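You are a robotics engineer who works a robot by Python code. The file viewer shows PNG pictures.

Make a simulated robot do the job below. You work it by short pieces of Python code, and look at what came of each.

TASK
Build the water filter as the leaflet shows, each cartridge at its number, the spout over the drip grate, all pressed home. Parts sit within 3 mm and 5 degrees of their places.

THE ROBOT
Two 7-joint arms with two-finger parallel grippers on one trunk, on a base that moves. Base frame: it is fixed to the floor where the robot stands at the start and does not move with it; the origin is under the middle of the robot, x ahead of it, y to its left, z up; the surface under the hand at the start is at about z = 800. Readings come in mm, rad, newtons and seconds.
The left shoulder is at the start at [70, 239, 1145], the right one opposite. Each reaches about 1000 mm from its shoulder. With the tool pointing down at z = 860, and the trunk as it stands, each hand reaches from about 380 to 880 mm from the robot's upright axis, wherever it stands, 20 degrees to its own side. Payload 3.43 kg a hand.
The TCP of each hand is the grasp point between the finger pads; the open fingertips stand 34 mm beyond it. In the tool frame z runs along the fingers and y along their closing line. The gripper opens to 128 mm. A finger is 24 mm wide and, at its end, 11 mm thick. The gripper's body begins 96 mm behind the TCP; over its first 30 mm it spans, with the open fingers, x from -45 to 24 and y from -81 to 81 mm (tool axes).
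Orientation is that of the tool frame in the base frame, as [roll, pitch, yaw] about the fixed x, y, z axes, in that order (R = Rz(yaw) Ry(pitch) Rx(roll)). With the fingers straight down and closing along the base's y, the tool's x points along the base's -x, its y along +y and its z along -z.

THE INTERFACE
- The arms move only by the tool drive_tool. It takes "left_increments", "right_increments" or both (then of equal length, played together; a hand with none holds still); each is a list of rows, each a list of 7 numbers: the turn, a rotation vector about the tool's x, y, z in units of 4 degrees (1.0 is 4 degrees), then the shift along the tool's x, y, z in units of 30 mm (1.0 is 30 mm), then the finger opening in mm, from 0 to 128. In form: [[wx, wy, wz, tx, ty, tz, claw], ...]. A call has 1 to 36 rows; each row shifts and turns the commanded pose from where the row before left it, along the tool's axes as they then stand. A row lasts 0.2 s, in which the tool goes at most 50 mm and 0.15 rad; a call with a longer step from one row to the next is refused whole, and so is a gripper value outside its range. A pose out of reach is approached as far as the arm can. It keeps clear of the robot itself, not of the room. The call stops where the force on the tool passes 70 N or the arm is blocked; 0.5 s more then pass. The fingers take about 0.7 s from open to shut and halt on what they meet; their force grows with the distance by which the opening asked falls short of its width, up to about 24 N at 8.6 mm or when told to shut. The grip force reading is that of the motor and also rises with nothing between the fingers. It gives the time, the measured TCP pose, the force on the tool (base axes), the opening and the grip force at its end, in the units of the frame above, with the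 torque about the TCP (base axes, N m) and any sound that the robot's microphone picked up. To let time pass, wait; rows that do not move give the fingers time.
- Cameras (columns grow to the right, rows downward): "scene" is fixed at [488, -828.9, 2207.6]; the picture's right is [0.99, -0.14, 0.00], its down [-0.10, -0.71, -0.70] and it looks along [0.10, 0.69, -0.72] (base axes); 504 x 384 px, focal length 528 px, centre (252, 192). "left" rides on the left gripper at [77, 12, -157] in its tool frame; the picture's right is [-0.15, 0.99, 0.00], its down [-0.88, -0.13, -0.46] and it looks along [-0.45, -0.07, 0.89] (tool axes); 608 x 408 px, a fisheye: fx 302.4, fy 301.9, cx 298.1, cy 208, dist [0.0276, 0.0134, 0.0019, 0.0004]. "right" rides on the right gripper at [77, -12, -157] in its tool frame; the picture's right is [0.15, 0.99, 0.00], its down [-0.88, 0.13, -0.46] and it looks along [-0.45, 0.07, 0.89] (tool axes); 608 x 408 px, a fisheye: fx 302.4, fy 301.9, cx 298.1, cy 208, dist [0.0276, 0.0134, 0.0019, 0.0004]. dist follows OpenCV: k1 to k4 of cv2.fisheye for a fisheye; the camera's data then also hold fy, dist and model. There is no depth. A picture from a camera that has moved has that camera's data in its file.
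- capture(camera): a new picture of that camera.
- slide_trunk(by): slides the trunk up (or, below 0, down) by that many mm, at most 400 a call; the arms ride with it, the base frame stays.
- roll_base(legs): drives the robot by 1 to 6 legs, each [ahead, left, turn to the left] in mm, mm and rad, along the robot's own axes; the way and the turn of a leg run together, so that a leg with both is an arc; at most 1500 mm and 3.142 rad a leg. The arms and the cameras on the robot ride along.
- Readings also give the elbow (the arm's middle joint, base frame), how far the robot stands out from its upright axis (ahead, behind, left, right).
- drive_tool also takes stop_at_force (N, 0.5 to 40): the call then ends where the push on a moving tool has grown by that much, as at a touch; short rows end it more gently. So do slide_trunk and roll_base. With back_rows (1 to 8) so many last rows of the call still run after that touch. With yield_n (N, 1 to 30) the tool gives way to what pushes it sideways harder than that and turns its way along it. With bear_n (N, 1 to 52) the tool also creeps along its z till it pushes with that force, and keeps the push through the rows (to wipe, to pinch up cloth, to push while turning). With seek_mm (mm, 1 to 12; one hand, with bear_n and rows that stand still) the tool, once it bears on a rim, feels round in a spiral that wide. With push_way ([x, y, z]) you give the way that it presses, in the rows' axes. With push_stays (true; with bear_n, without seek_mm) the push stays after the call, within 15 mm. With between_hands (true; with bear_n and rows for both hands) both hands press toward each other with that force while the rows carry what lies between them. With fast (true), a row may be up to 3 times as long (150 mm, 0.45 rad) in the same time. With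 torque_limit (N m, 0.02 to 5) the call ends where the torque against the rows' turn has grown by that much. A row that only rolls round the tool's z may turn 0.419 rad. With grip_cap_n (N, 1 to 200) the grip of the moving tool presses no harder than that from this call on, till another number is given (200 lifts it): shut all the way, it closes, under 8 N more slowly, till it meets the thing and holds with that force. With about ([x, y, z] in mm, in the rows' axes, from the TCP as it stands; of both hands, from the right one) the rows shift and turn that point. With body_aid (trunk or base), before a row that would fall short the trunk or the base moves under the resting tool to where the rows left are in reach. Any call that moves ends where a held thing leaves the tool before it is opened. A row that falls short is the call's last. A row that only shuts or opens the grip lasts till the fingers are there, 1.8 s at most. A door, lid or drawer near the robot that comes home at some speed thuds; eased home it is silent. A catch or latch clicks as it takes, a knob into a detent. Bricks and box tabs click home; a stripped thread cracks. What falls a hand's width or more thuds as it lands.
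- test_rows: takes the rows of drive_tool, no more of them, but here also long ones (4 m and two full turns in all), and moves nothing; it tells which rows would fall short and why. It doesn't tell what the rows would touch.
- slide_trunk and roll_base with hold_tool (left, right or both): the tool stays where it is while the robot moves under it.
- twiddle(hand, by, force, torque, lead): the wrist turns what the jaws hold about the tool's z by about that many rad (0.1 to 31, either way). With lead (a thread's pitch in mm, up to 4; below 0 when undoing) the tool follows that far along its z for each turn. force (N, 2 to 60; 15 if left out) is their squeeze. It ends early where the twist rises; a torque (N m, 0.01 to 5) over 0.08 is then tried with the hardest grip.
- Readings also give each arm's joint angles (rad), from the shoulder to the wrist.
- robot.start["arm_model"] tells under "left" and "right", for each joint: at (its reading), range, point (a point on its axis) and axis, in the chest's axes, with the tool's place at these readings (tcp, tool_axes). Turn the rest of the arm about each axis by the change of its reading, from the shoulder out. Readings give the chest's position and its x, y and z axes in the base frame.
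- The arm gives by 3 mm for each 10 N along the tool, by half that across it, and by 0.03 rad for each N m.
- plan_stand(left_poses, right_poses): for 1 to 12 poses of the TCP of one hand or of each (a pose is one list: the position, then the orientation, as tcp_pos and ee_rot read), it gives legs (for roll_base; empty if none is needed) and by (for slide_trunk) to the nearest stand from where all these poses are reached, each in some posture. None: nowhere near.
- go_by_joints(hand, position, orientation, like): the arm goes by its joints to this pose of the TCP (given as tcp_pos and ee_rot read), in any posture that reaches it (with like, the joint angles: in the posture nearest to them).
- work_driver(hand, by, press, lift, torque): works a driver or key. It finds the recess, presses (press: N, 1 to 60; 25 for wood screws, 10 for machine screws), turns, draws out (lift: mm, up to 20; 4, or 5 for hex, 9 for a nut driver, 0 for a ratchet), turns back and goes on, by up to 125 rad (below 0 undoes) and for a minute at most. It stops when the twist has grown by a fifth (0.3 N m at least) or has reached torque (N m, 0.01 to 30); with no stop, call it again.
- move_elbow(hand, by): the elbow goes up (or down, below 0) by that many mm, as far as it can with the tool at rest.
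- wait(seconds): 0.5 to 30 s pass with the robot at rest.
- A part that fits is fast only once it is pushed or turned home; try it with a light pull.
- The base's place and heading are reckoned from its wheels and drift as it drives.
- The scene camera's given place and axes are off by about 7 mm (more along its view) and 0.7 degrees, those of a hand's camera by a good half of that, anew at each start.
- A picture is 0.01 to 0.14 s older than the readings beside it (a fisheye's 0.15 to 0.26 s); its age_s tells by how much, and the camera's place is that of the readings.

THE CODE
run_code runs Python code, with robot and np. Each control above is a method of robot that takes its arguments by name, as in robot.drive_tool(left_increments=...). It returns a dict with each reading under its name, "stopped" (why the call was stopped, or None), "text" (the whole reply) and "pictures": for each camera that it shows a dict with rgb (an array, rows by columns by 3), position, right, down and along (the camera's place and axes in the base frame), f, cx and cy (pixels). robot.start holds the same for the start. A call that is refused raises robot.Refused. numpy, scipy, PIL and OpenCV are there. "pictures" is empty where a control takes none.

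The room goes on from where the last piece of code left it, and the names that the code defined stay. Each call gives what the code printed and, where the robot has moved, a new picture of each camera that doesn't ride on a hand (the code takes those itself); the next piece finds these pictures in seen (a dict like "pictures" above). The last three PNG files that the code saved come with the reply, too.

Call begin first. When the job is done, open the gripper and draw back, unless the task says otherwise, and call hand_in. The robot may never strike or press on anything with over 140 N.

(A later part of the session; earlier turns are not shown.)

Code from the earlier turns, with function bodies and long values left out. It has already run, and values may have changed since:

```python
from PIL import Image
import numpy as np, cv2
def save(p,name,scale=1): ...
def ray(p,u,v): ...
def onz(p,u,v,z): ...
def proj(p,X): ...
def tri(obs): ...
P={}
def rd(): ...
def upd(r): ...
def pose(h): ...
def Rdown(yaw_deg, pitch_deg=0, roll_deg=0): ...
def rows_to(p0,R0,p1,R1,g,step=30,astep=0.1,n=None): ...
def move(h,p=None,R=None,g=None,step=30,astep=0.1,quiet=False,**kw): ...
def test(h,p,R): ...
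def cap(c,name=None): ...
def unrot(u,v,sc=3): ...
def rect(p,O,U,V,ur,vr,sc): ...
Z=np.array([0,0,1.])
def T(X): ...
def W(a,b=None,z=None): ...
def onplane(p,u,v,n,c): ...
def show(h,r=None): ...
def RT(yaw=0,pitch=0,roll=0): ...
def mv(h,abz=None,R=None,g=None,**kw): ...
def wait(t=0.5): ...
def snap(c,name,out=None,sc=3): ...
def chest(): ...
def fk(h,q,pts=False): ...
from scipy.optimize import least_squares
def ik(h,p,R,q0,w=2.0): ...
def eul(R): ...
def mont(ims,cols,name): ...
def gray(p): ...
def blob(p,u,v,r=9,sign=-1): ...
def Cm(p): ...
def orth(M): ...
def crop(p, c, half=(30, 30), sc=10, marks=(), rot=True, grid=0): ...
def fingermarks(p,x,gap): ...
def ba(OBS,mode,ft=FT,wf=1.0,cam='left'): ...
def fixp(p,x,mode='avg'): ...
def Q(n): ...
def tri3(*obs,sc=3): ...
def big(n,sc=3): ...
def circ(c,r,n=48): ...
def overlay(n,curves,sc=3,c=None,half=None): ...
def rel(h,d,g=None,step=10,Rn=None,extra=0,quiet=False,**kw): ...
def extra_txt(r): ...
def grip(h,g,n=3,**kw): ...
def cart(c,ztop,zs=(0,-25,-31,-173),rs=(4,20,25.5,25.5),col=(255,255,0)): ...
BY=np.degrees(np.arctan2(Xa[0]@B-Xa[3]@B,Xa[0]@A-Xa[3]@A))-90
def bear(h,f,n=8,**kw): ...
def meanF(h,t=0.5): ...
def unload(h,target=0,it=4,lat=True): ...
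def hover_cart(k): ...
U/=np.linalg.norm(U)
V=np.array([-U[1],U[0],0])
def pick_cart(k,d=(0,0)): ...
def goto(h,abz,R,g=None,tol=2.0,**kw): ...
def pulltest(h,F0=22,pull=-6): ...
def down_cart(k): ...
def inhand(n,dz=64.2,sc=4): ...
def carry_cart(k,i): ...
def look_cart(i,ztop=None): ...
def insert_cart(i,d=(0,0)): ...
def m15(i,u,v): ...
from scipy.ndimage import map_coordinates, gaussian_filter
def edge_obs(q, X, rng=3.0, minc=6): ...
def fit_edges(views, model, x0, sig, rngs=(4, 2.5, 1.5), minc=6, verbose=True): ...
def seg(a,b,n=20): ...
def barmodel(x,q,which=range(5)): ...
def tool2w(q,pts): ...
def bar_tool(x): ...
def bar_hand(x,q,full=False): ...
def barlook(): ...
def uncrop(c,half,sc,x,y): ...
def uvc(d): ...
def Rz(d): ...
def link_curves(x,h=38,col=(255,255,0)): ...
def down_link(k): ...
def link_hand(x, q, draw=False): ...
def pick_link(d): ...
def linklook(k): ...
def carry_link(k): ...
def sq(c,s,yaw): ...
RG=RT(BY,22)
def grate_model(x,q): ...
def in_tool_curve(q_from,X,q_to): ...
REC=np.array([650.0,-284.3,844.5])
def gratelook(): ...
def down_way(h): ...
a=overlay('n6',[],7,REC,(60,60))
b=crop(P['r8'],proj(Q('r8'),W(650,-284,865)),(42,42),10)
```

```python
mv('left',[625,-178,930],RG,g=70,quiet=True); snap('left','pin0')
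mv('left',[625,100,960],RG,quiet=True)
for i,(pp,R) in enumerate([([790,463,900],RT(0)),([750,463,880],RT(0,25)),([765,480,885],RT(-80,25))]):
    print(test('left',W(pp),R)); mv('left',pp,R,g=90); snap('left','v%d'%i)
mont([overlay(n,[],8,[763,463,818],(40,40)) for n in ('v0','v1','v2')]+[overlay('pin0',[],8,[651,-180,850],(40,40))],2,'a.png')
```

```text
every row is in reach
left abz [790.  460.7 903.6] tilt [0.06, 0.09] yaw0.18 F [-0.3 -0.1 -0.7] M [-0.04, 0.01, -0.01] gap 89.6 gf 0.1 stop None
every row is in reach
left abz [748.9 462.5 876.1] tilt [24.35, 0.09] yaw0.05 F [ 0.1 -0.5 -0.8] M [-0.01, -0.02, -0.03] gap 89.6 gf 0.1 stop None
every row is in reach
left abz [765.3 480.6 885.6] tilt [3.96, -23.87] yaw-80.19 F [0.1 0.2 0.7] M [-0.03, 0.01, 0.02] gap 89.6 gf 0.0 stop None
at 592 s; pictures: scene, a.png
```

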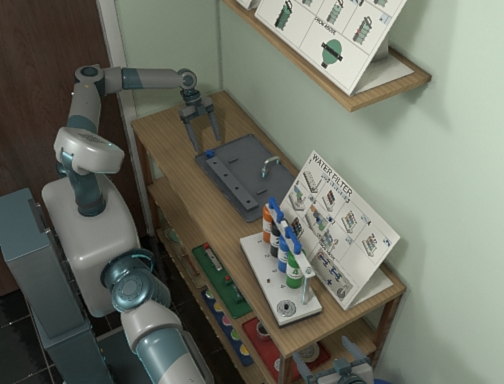

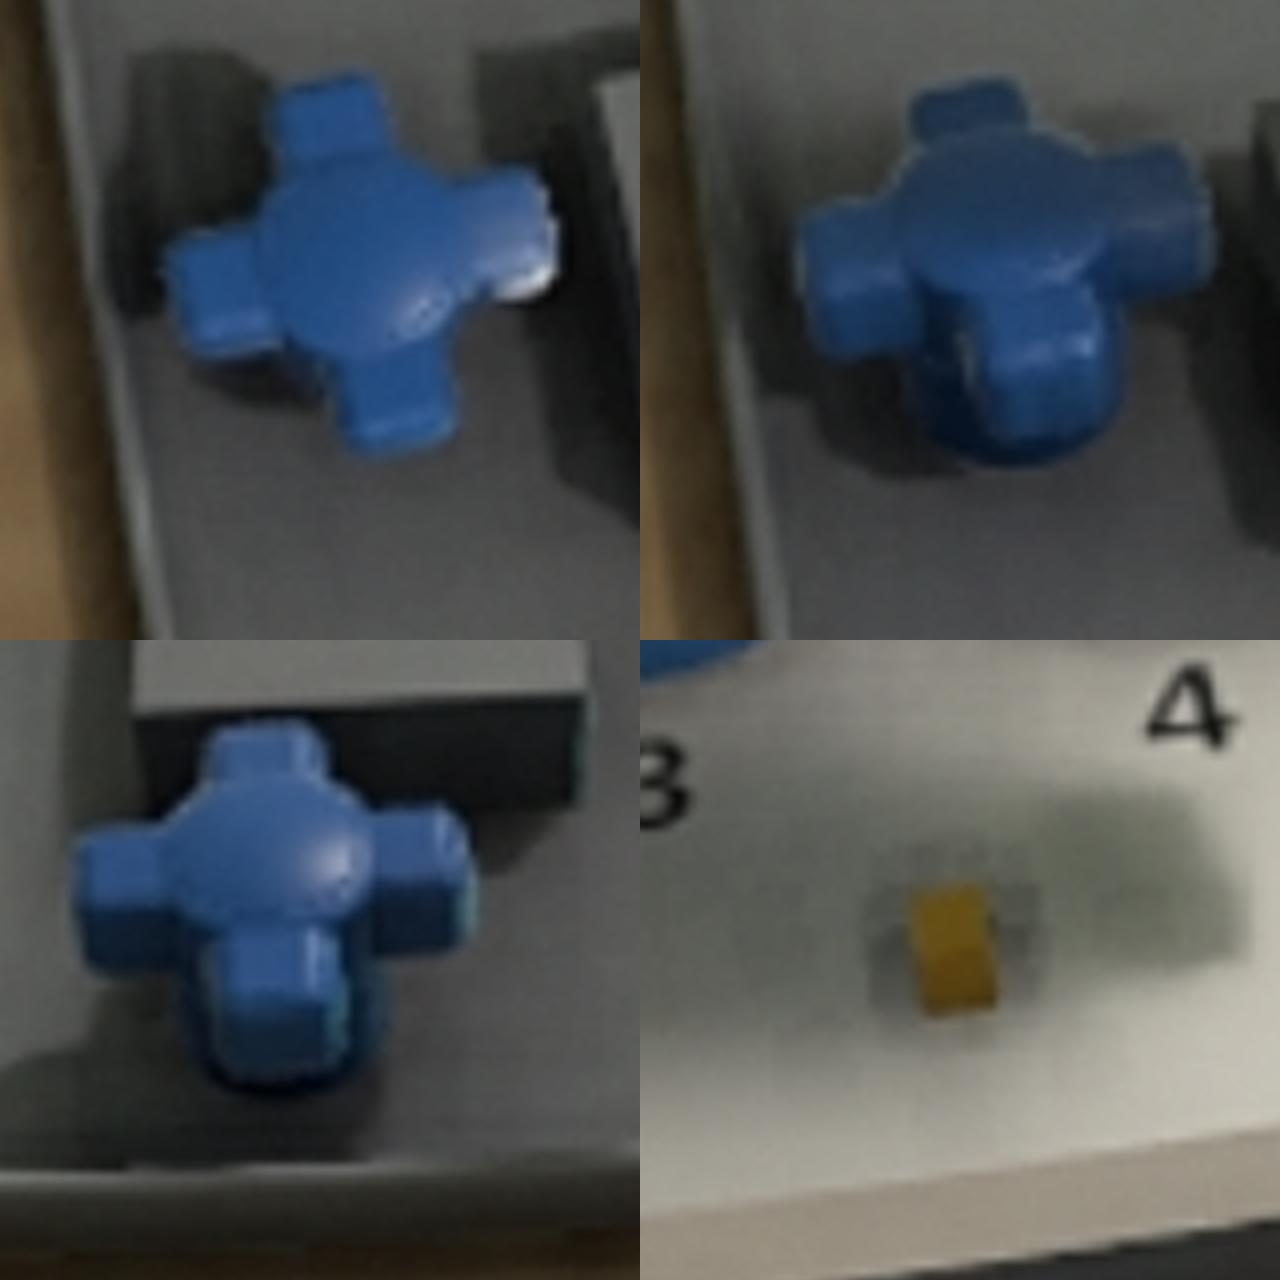

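```python
def bluemask(p):
    im=p['rgb'].astype(float); return np.clip(((im[...,2]-im[...,0])/(im.sum(-1)+20)-0.06)/0.08,0,1)
def knob_solids(x):
    # a,b,yaw, ztop of arms, half span, half width, arm thickness, hub r, hub bottom z
    c=np.array([x[0],x[1],0]); out=[]
    for k in (0,90):
        u=np.array([np.cos(np.radians(x[2]+k)),np.sin(np.radians(x[2]+k)),0]); v=np.array([-u[1],u[0],0]); pts=[]
        for i in (-1,1):
            for j in (-1,1):
                for zz,sg in ((x[3],-1),(x[3]-x[6],1)):
                    e=1.3
                    pts+=[c+i*x[4]*u+j*(x[5]-e)*v+[0,0,zz+sg*e],c+i*(x[4]-e)*u+j*x[5]*v+[0,0,zz+sg*e],c+i*(x[4]-e)*u+j*(x[5]-e)*v+[0,0,zz]]
        out.append(np.array([W(p) for p in pts]))
    out.append(np.r_[circ([x[0],x[1],x[8]],x[7],24),circ([x[0],x[1],x[3]-0.5],x[7],24),circ([x[0],x[1],x[3]+2],x[7]*0.6,24)])
    return out
def render(q,solids,c,half=36,ss=6):
    u0,v0=int(c[0])-half,int(c[1])-half; M=np.zeros((2*half*ss,2*half*ss),np.uint8)
    for X in solids:
        uv=(proj(q,X)-[u0,v0]+0.5)*ss-0.5; h=cv2.convexHull(np.round(uv*16).astype(np.int32)); cv2.fillConvexPoly(M,h,255,cv2.LINE_AA,4)
    return gaussian_filter(cv2.resize(M.astype(np.float32)/255,(2*half,2*half),interpolation=cv2.INTER_AREA),0.8)
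def fit_sil(views,solids,x0,sig,maskf,cen,half=36):
    x0=np.array(x0,float); sig=np.array(sig,float); cs=[proj(q,W(cen)) for q in views]
    ms=[gaussian_filter(maskf(q)[int(c[1])-half:int(c[1])+half,int(c[0])-half:int(c[0])+half],0.6) for q,c in zip(views,cs)]
    def f(x): return np.concatenate([(render(q,solids(x),c,half)-m).ravel() for q,c,m in zip(views,cs,ms)]+[(x-x0)/sig*0.5])
    def J(x): return np.array([(f(x+0.15*e)-f(x-0.15*e))/0.3 for e in np.eye(len(x))]).T
    s=least_squares(f,x0,jac=J,max_nfev=25); print('sil',np.round(s.x,2).tolist(),round(s.cost,1))
    return s.x
def hulls(q,solids,col=(255,255,0)):
    out=[]
    for X in solids:
        uv=proj(q,X); h=cv2.convexHull(uv.astype(np.float32))[:,0]; out.append((np.r_[h,h[:1]],col))
    return out
vs=[Q(n) for n in ('v0','v1','v2')]
xk=fit_sil(vs,knob_solids,[763,460,2,829,18,5.5,11,11,804],[5,5,8,5,3,2,3,2,1],bluemask,[763,460,818])
mont([crop(q,proj(q,W(763,460,818)),(36,36),8,hulls(q,knob_solids(xk))) for q in vs],3,'a.png')
```

```text
sil [767.21, 458.16, 5.24, 827.99, 18.58, 5.98, 11.29, 11.13, 803.49] 81.4
at 592 s; pictures: a.png
```

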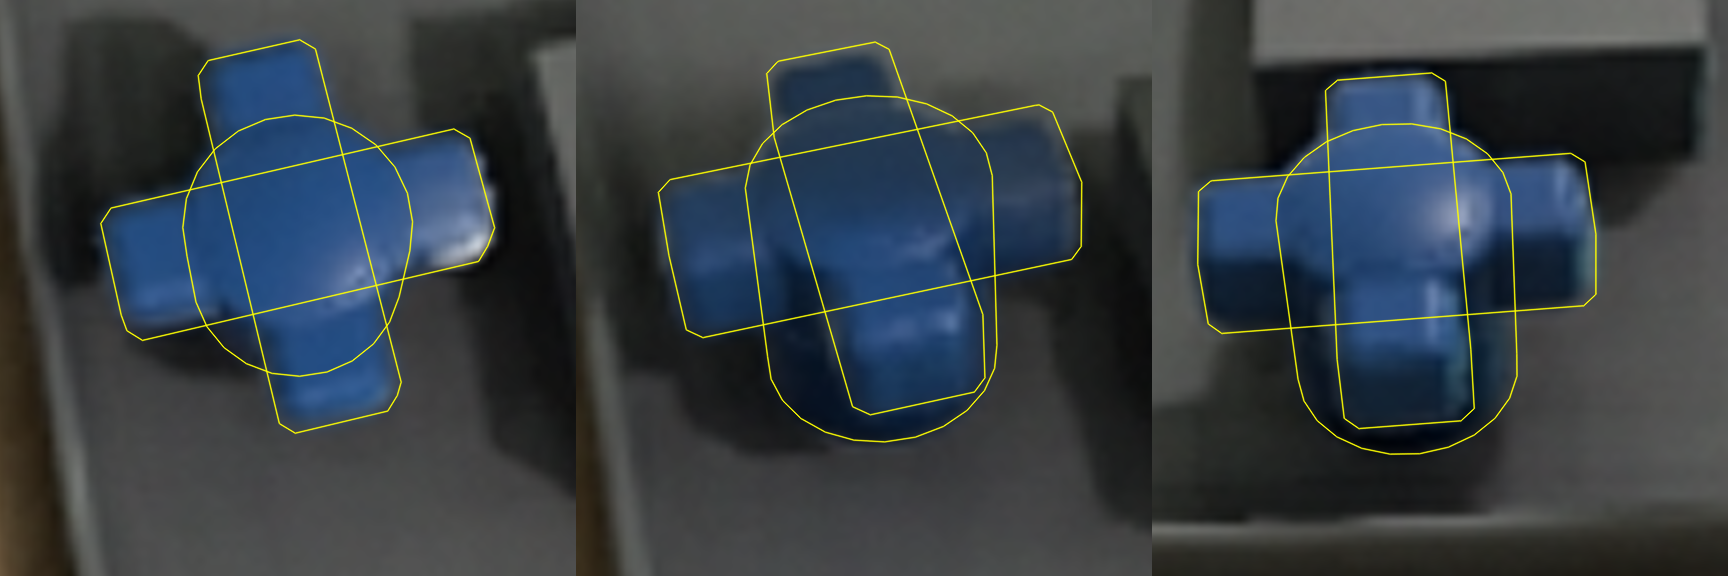

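```python
ky=xk[2]-90; RK=RT(ky,22); hk=np.array([np.cos(np.radians(ky)),np.sin(np.radians(ky)),0])
w=np.array([xk[0],xk[1],0])-9.6*hk
mv('left',[w[0],w[1],880],RK,g=54,step=8,quiet=True)
mv('left',[w[0],w[1],846],RK,step=4,stop_at_force=4)
snap('left','v3'); q=Q('v3'); t=T(q['tcpb']); print(t)
xk2=fit_sil([q],knob_solids,xk,[5,5,5,.05,.3,.3,.1,.3,.05],bluemask,[xk[0],xk[1],818])
d=np.array([xk2[0],xk2[1],0])-t; print('along heading',d@hk,'left',d@np.array([-hk[1],hk[0],0]))
Image.fromarray(crop(q,proj(q,W(767,458,818)),(70,50),8,hulls(q,knob_solids(xk2)))).save('a.png')
```

```text
left abz [764.4 467.8 846.4] tilt [1.73, -21.61] yaw-85.09 F [ 0.4 -0.1 -0.2] M [-0.01, 0.02, -0.05] gap 53.7 gf 0.0 stop None
[764.4 467.8 846.2]
sil [766.7, 457.01, 4.61, 828.05, 18.47, 6.31, 11.26, 11.2, 803.45] 31.3
along heading 10.95101902040225 left 1.3005263871612673
at 595 s; pictures: scene, a.png
```

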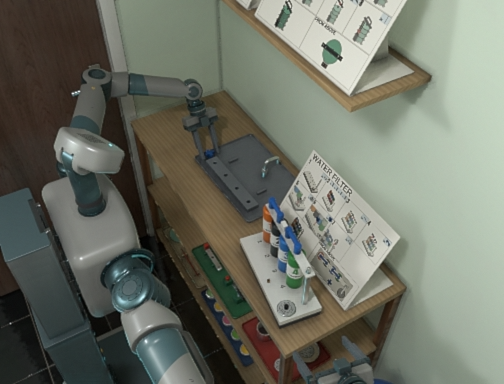

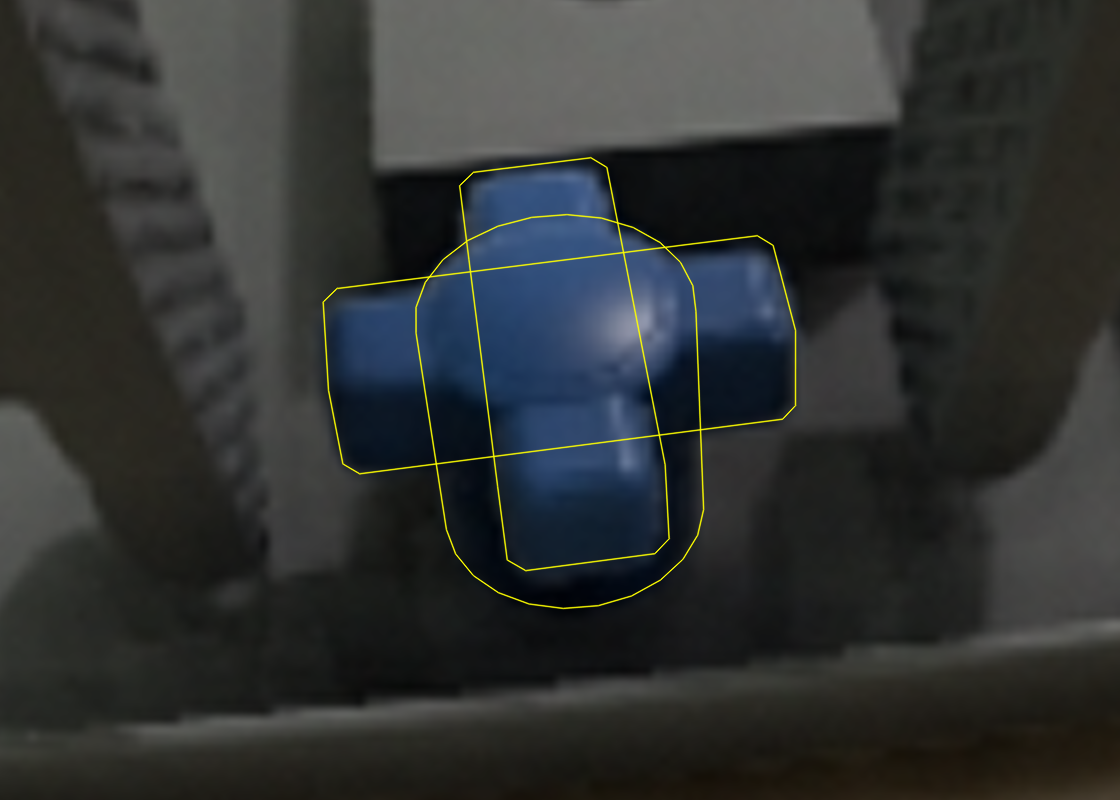

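```python
lk=np.array([-hk[1],hk[0],0])
rel('left',1.3*lk+0.5*hk,step=1,quiet=True)
grip('left',43,n=2); grip('left',0,n=4); snap('left','v4'); q3=Q('v4'); print(T(q3['tcpb']))
r=rel('left',[0,0,12],step=2,stop_at_force=5); assert not r['stopped']
rel('left',[0,0,70],step=10); snap('left','v5'); q4=Q('v5')
xk3=fit_sil([q3],knob_solids,[766.7,457.7,5,828,18.3,5.8,11,11,803.5],[5,5,5,.05,.3,.3,.1,.3,.05],bluemask,[xk[0],xk[1],818])
sol=knob_solids(xk3)
mont([crop(q3,proj(q3,W(767,458,818)),(45,45),8,hulls(q3,sol)),crop(q4,proj(q3,W(767,458,818)),(45,45),8,hulls(q3,sol))],2,'a.png')
```

```text
left abz [766.4 467.6 847. ] tilt [1.73, -21.61] yaw-85.09 F [-0.7 -1.1  0.3] M [0.01, 0.01, 0.0] gap 42.8 gf 0.0 stop None
  > left_mean force: [-0.03, 0.06, 0.01]
  > right_mean force: [-0.16, -0.03, 0.18]
  > left joints allow a turn about the tool's z of: [1.745, -4.363]
left abz [766.2 467.3 847. ] tilt [1.73, -21.61] yaw-85.09 F [ 0.7 -0.3 -0.3] M [0.01, 0.02, 0.0] gap 37.0 gf 24.0 stop None
  > left_mean force: [0.02, -0.2, 0.26]
  > right_mean force: [-0.01, 0.08, 0.39]
  > left joints allow a turn about the tool's z of: [1.745, -4.363]
[766.2 467.7 847. ]
left abz [766.7 467.5 858.3] tilt [1.73, -21.61] yaw-85.09 F [-0.  -0.1  0.1] M [0.01, -0.03, 0.0] gap 37.0 gf 24.0 stop None
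  > left joints allow a turn about the tool's z of: [1.745, -4.363]
left abz [766.4 466.  927.6] tilt [1.73, -21.61] yaw-85.09 F [ 0.4 -0.7 -0.1] M [-0.02, -0.01, 0.02] gap 37.0 gf 24.3 stop None
  > left joints allow a turn about the tool's z of: [1.745, -4.363]
sil [767.04, 456.92, 4.3, 828.06, 18.45, 6.29, 10.98, 11.16, 803.45] 38.2
at 604 s; pictures: scene, a.png
```

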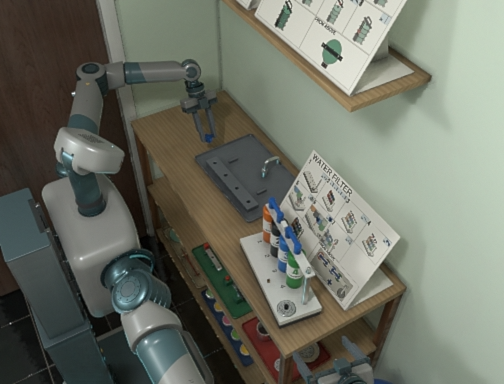

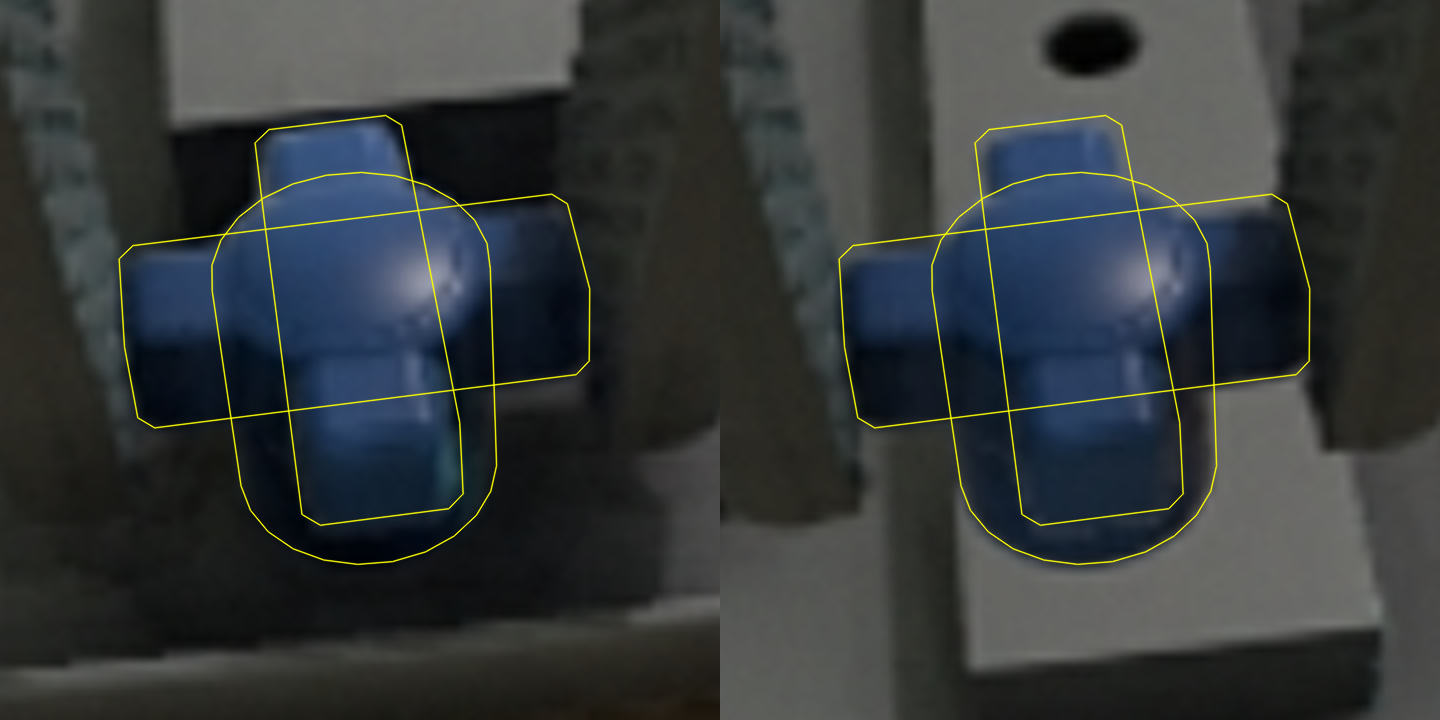

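```python
KT=(W(767.0,457.5,803.5)-q3['tcpb'])@q3['Rb']
RK2=Rz(BY-(-85.1))@q3['Rb']; offk=T(RK2@KT); print(offk)
q3k=q3; solk=knob_solids([767.0,457.5,4.9,827.6,18.4,5.6,11,10.9,803.5])
PIN=np.array([650.6,-180.4,856.5])
mv('left',[700,350,960],RT(-50,22),step=20,quiet=True)
mv('left',[630,150,960],RK2,step=20,quiet=True)
mv('left',[622,-178,945],RK2,step=25,quiet=True)
r=mv('left',PIN-offk+[0,0,16],RK2,step=5,stop_at_force=4)
def pin_solids(x):
    return [np.r_[sq([x[0],x[1],x[2]],7.6,BY),sq([x[0],x[1],x[2]-1],8.3,BY),sq([x[0],x[1],x[2]-12],8.3,BY)]]
def brassmask(p):
    im=p['rgb'].astype(float); return np.clip(((im[...,0]-im[...,2])/(im.sum(-1)+20)-0.08)/0.16,0,1)
def knoblook(fit=True):
    snap('left','v6'); snap('right','r9'); q=Q('v6'); tc=T(q['tcpb']); kc=T(tool2w(q,KT)); print('tcp',tc,'knob bottom',kc)
    x=PIN
    if fit:
        x=fit_sil([q],pin_solids,PIN,[4,4,0.02],brassmask,PIN-[0,0,6],half=16); print('pin - knob (U,V)',uvc(x-kc))
    a=crop(q,proj(q,W((x+kc)/2)),(42,42),10,hulls(q,pin_solids(x),(255,0,0))+hulls(q,[in_tool_curve(q3k,X,q) for X in solk]))
    b=crop(P['r9'],proj(Q('r9'),W(651,-180,868)),(30,30),14)
    mont([a,b],2,'a.png'); return x-kc
dk=knoblook()
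```

```text
[ 10.1  -1.6 -43.5]
left abz [ 641.1 -180.3  915.1] tilt [21.05, -2.94] yaw-8.15 F [-0.6  0.3 -0.6] M [-0.01, -0.02, 0.02] gap 37.0 gf 24.2 stop None
tcp [ 640.7 -179.9  915.3] knob bottom [ 650.5 -181.2  871.7]
sil [650.11, -179.99, 856.5] 17.8
pin - knob (U,V) [-1.1 -0.6]
at 616 s; pictures: scene, a.png
```

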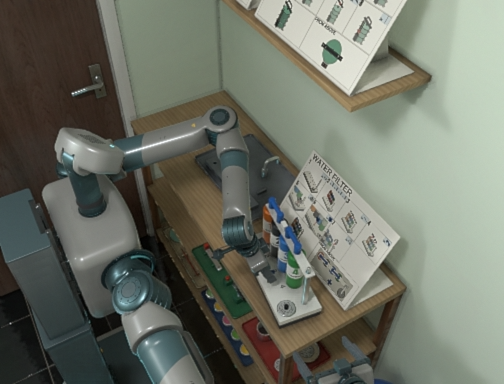

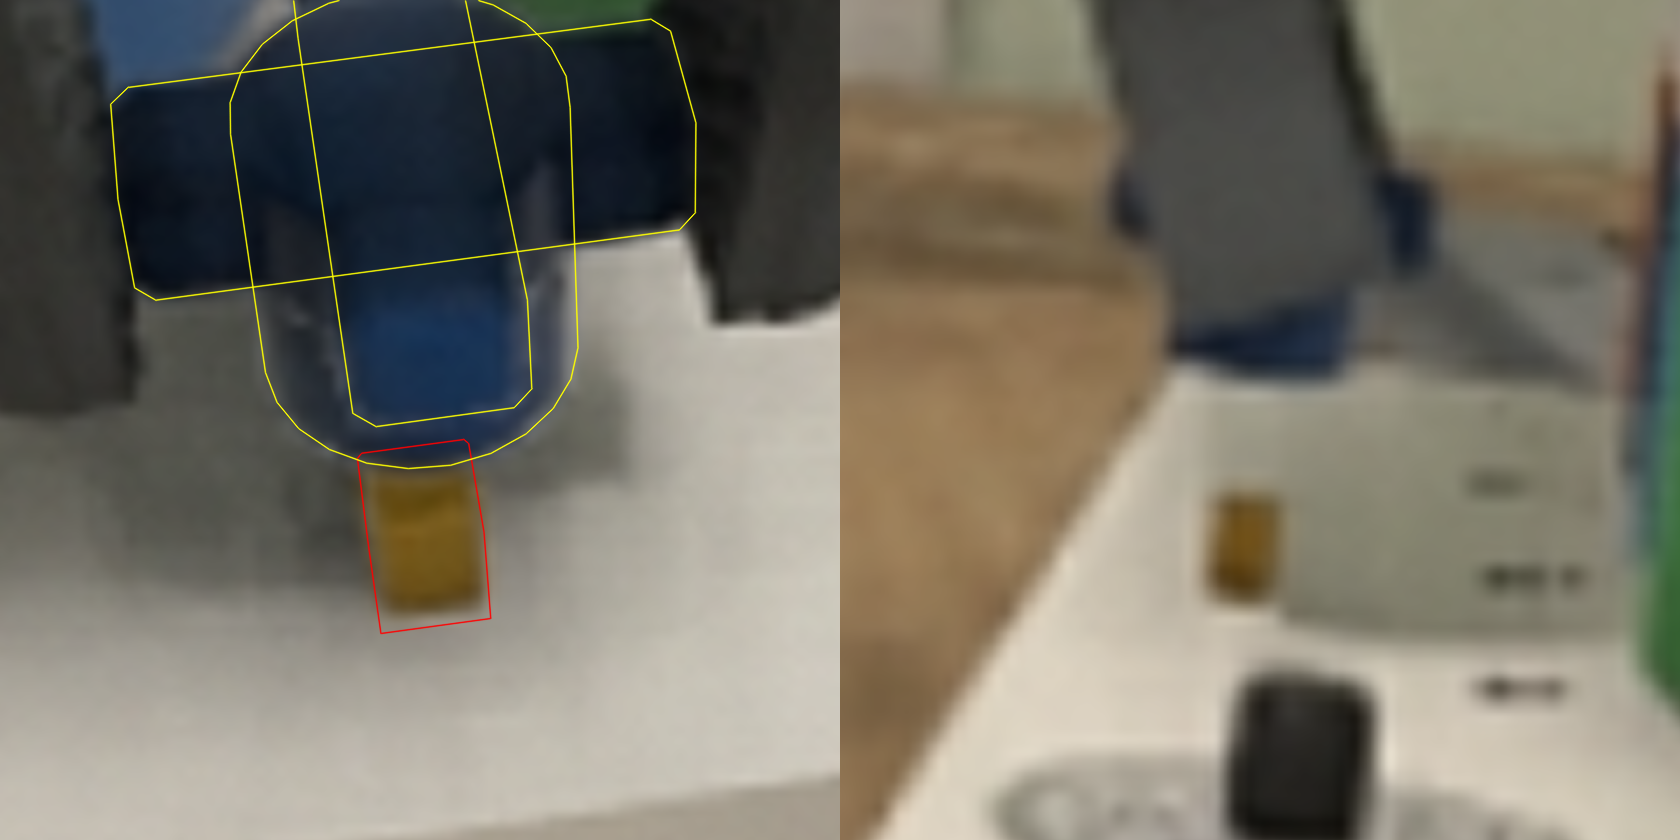

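```python
rel('left',-1.1*U+np.array([0,0,-11.5]),step=2,Rn=Rz(-0.3),stop_at_force=3)
dk=knoblook(False)
```

```text
left abz [ 641.4 -177.9  904.2] tilt [20.78, -2.95] yaw-8.57 F [-0.7  0.5 -0.3] M [-0.02, 0.01, -0.01] gap 37.0 gf 23.5 stop None
  > left joints allow a turn about the tool's z of: [5.061, -1.222]
tcp [ 641.  -177.6  903.5] knob bottom [ 650.6 -178.9  859.9]
at 619 s; pictures: scene, a.png
```

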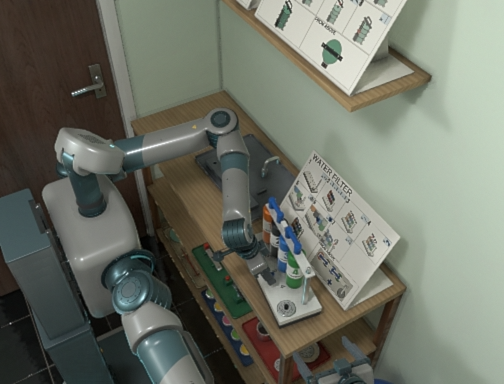

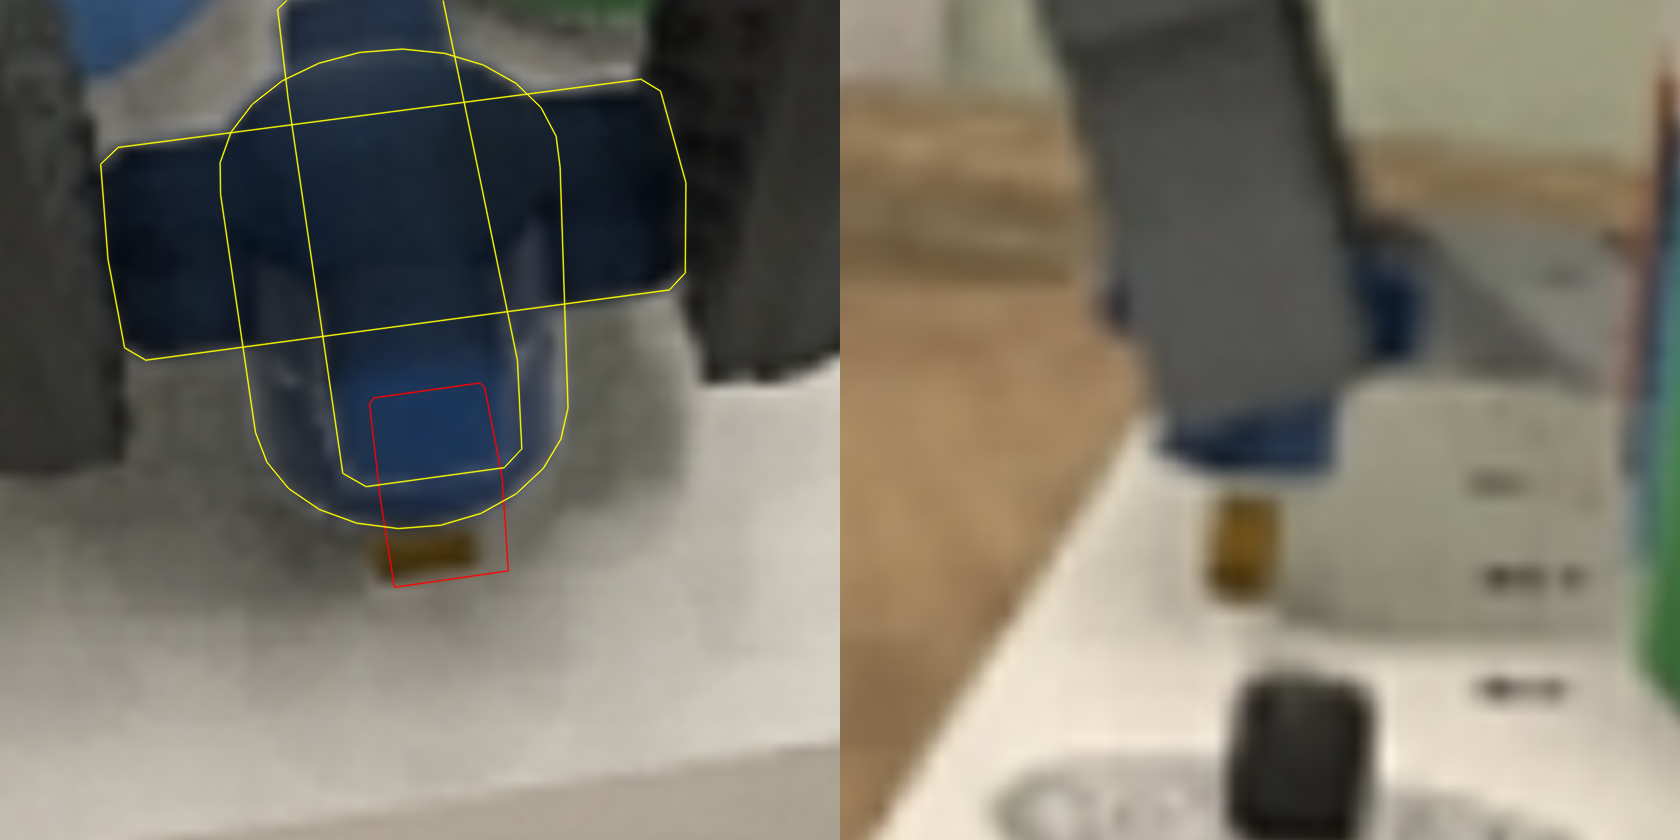

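```python
r=rel('left',[0,0,-20],step=0.7,stop_at_force=5)
print(meanF('left')); dk=knoblook(False)
```

```text
left abz [ 640.9 -177.5  896.4] tilt [21.39, -3.16] yaw-8.61 F [ 3.1 -0.7  0.9] M [0.01, -0.14, 0.03] gap 37.0 gf 24.3 stop stopped in row 15 (left hand): the force on the tool changed by as much as was asked; the commanded pose now lies on the row's line, as far along as the tool got
  > left joints allow a turn about the tool's z of: [5.061, -1.222]
  > stopped in row 15 (left hand): the force on the tool changed by as much as was asked; the commanded pose now lies on the row's line, as far along as the tool got
[ 2.5 -0.3  0.7]
tcp [ 640.3 -177.7  896.4] knob bottom [ 650.4 -179.1  852.9]
at 624 s; pictures: scene, a.png
```

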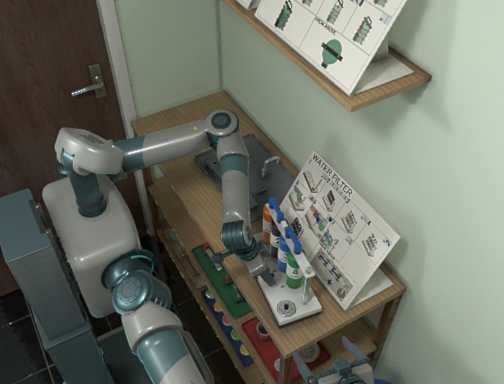

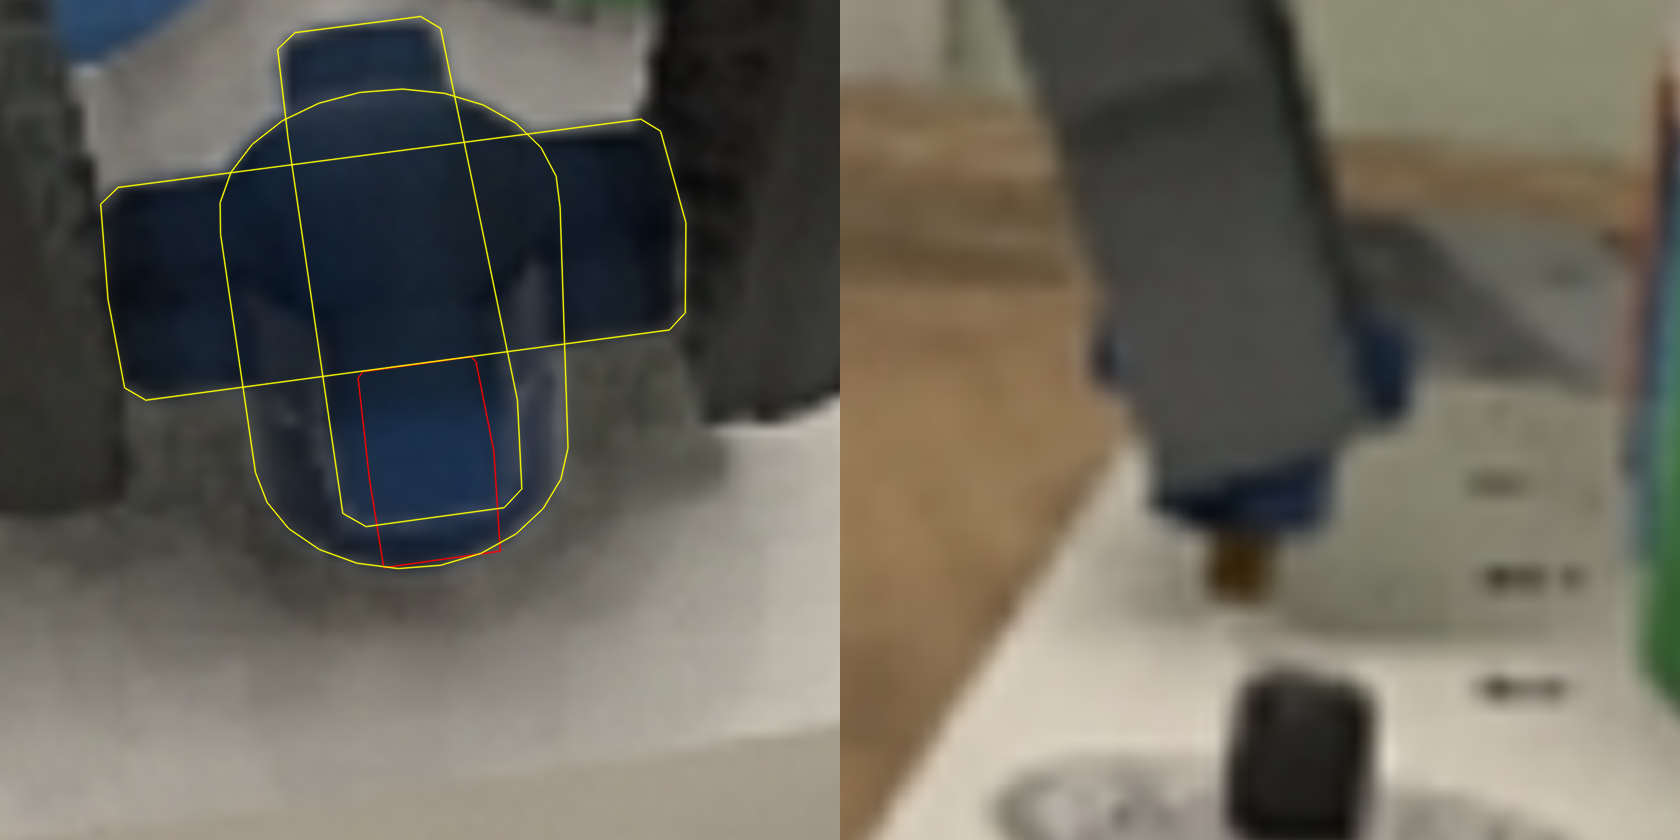

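```python
rel('left',[0.7,-0.1,0],step=1,quiet=True); print(meanF('left'))
r=rel('left',[0.3,0,-13],step=0.7,stop_at_force=12)
print(meanF('left')); dk=knoblook(False)
```

```text
[3.4 0.4 1.8]
left abz [ 640.9 -177.1  888.5] tilt [21.46, -3.39] yaw-8.64 F [2.2 0.7 7.2] M [-0.13, -0.06, 0.03] gap 37.0 gf 23.8 stop None
  > left joints allow a turn about the tool's z of: [5.061, -1.222]
  > heard: snap
[ 2.5 -0.2  8.2]
tcp [ 641.6 -178.   888.2] knob bottom [ 651.8 -179.6  844.7]
at 630 s; pictures: scene, a.png
```

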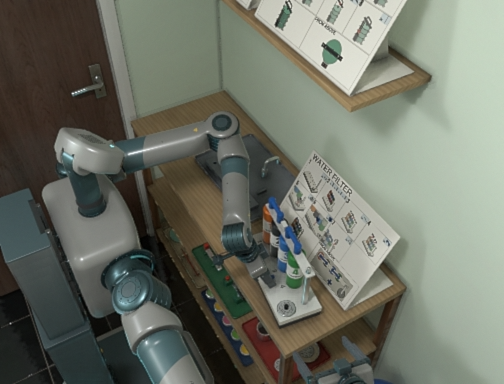

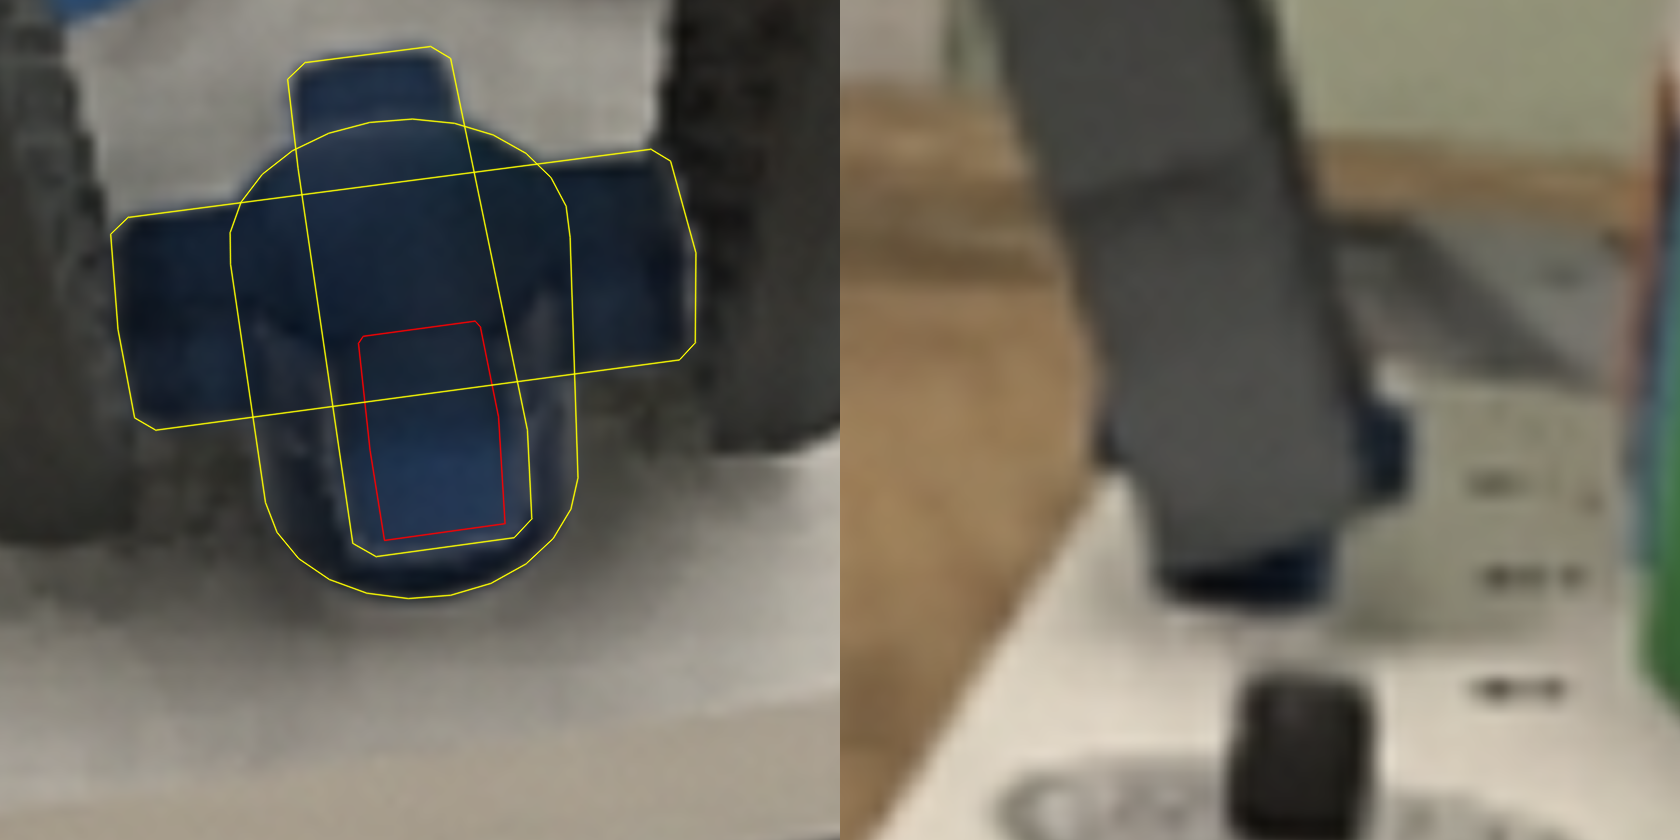

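```python
r=bear('left',16,push_way=down_way('left'))
unload('left',3,it=5)
grip('left',56,n=2)
rel('left',-15*V+np.array([0,0,55]),step=8,stop_at_force=5)
snap('left','v7','b.png',2)
mv('left',[625,130,970],RG,quiet=True)
for i,(pp,R) in enumerate([([830,262,960],RT(0)),([930,262,940],RT(0)),([915,300,930],RT(-88,20))]):
    print(test('left',W(pp),R)); mv('left',pp,R,g=110); snap('left','s%d'%i)
mont([overlay(n,[],5,[925,262,840],(75,75)) for n in ('s0','s1','s2','b1')],2,'a.png')
```

```text
left abz [ 640.7 -177.1  888.4] tilt [21.69, -3.32] yaw-8.65 F [ 2.7  1.4 15.9] M [-0.06, -0.14, -0.02] gap 37.0 gf 23.7 stop None
  > left_mean force: [2.48, 1.96, 14.5]
  > right_mean force: [-0.04, 0.11, 0.04]
  > left joints allow a turn about the tool's z of: [5.061, -1.222]
   F [ 3.2  1.2 15.3] z 888.3
   F [ 1.7 -1.4  7.1] z 888.4
   F [-0.2 -0.4  7.3] z 888.4
   F [-1.  -0.4  2.7] z 888.4
left abz [ 642.7 -178.2  886.1] tilt [20.91, -3.15] yaw-8.78 F [0.2 0.1 0.1] M [-0.02, 0.01, -0.01] gap 56.0 gf 0.0 stop None
  > left_mean force: [-0.42, -0.27, 0.88]
  > right_mean force: [-0.13, 0.2, 0.23]
  > left joints allow a turn about the tool's z of: [5.061, -1.222]
left abz [ 625.9 -177.   940.4] tilt [20.91, -3.15] yaw-8.78 F [-0.1  0.2 -0.4] M [0.01, 0.03, 0.01] gap 56.0 gf 0.0 stop None
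  > left joints allow a turn about the tool's z of: [4.887, -1.047]
every row is in reach
left abz [829.4 262.9 960.5] tilt [-0.17, -0.43] yaw-0.05 F [-0.1 -0.4  0.2] M [-0.04, -0.01, -0.01] gap 109.9 gf 0.1 stop None
every row is in reach
left abz [931.  261.9 940.1] tilt [0.0, 0.15] yaw-0.11 F [ 0.3  0.3 -0.1] M [-0.03, 0.0, 0.0] gap 109.9 gf 0.0 stop None
every row is in reach
left abz [914.1 301.8 930.5] tilt [0.51, -19.53] yaw-87.81 F [0.1 0.4 0.2] M [-0.01, 0.0, 0.03] gap 109.9 gf 0.1 stop None
at 652 s; pictures: scene, b.png, a.png
```

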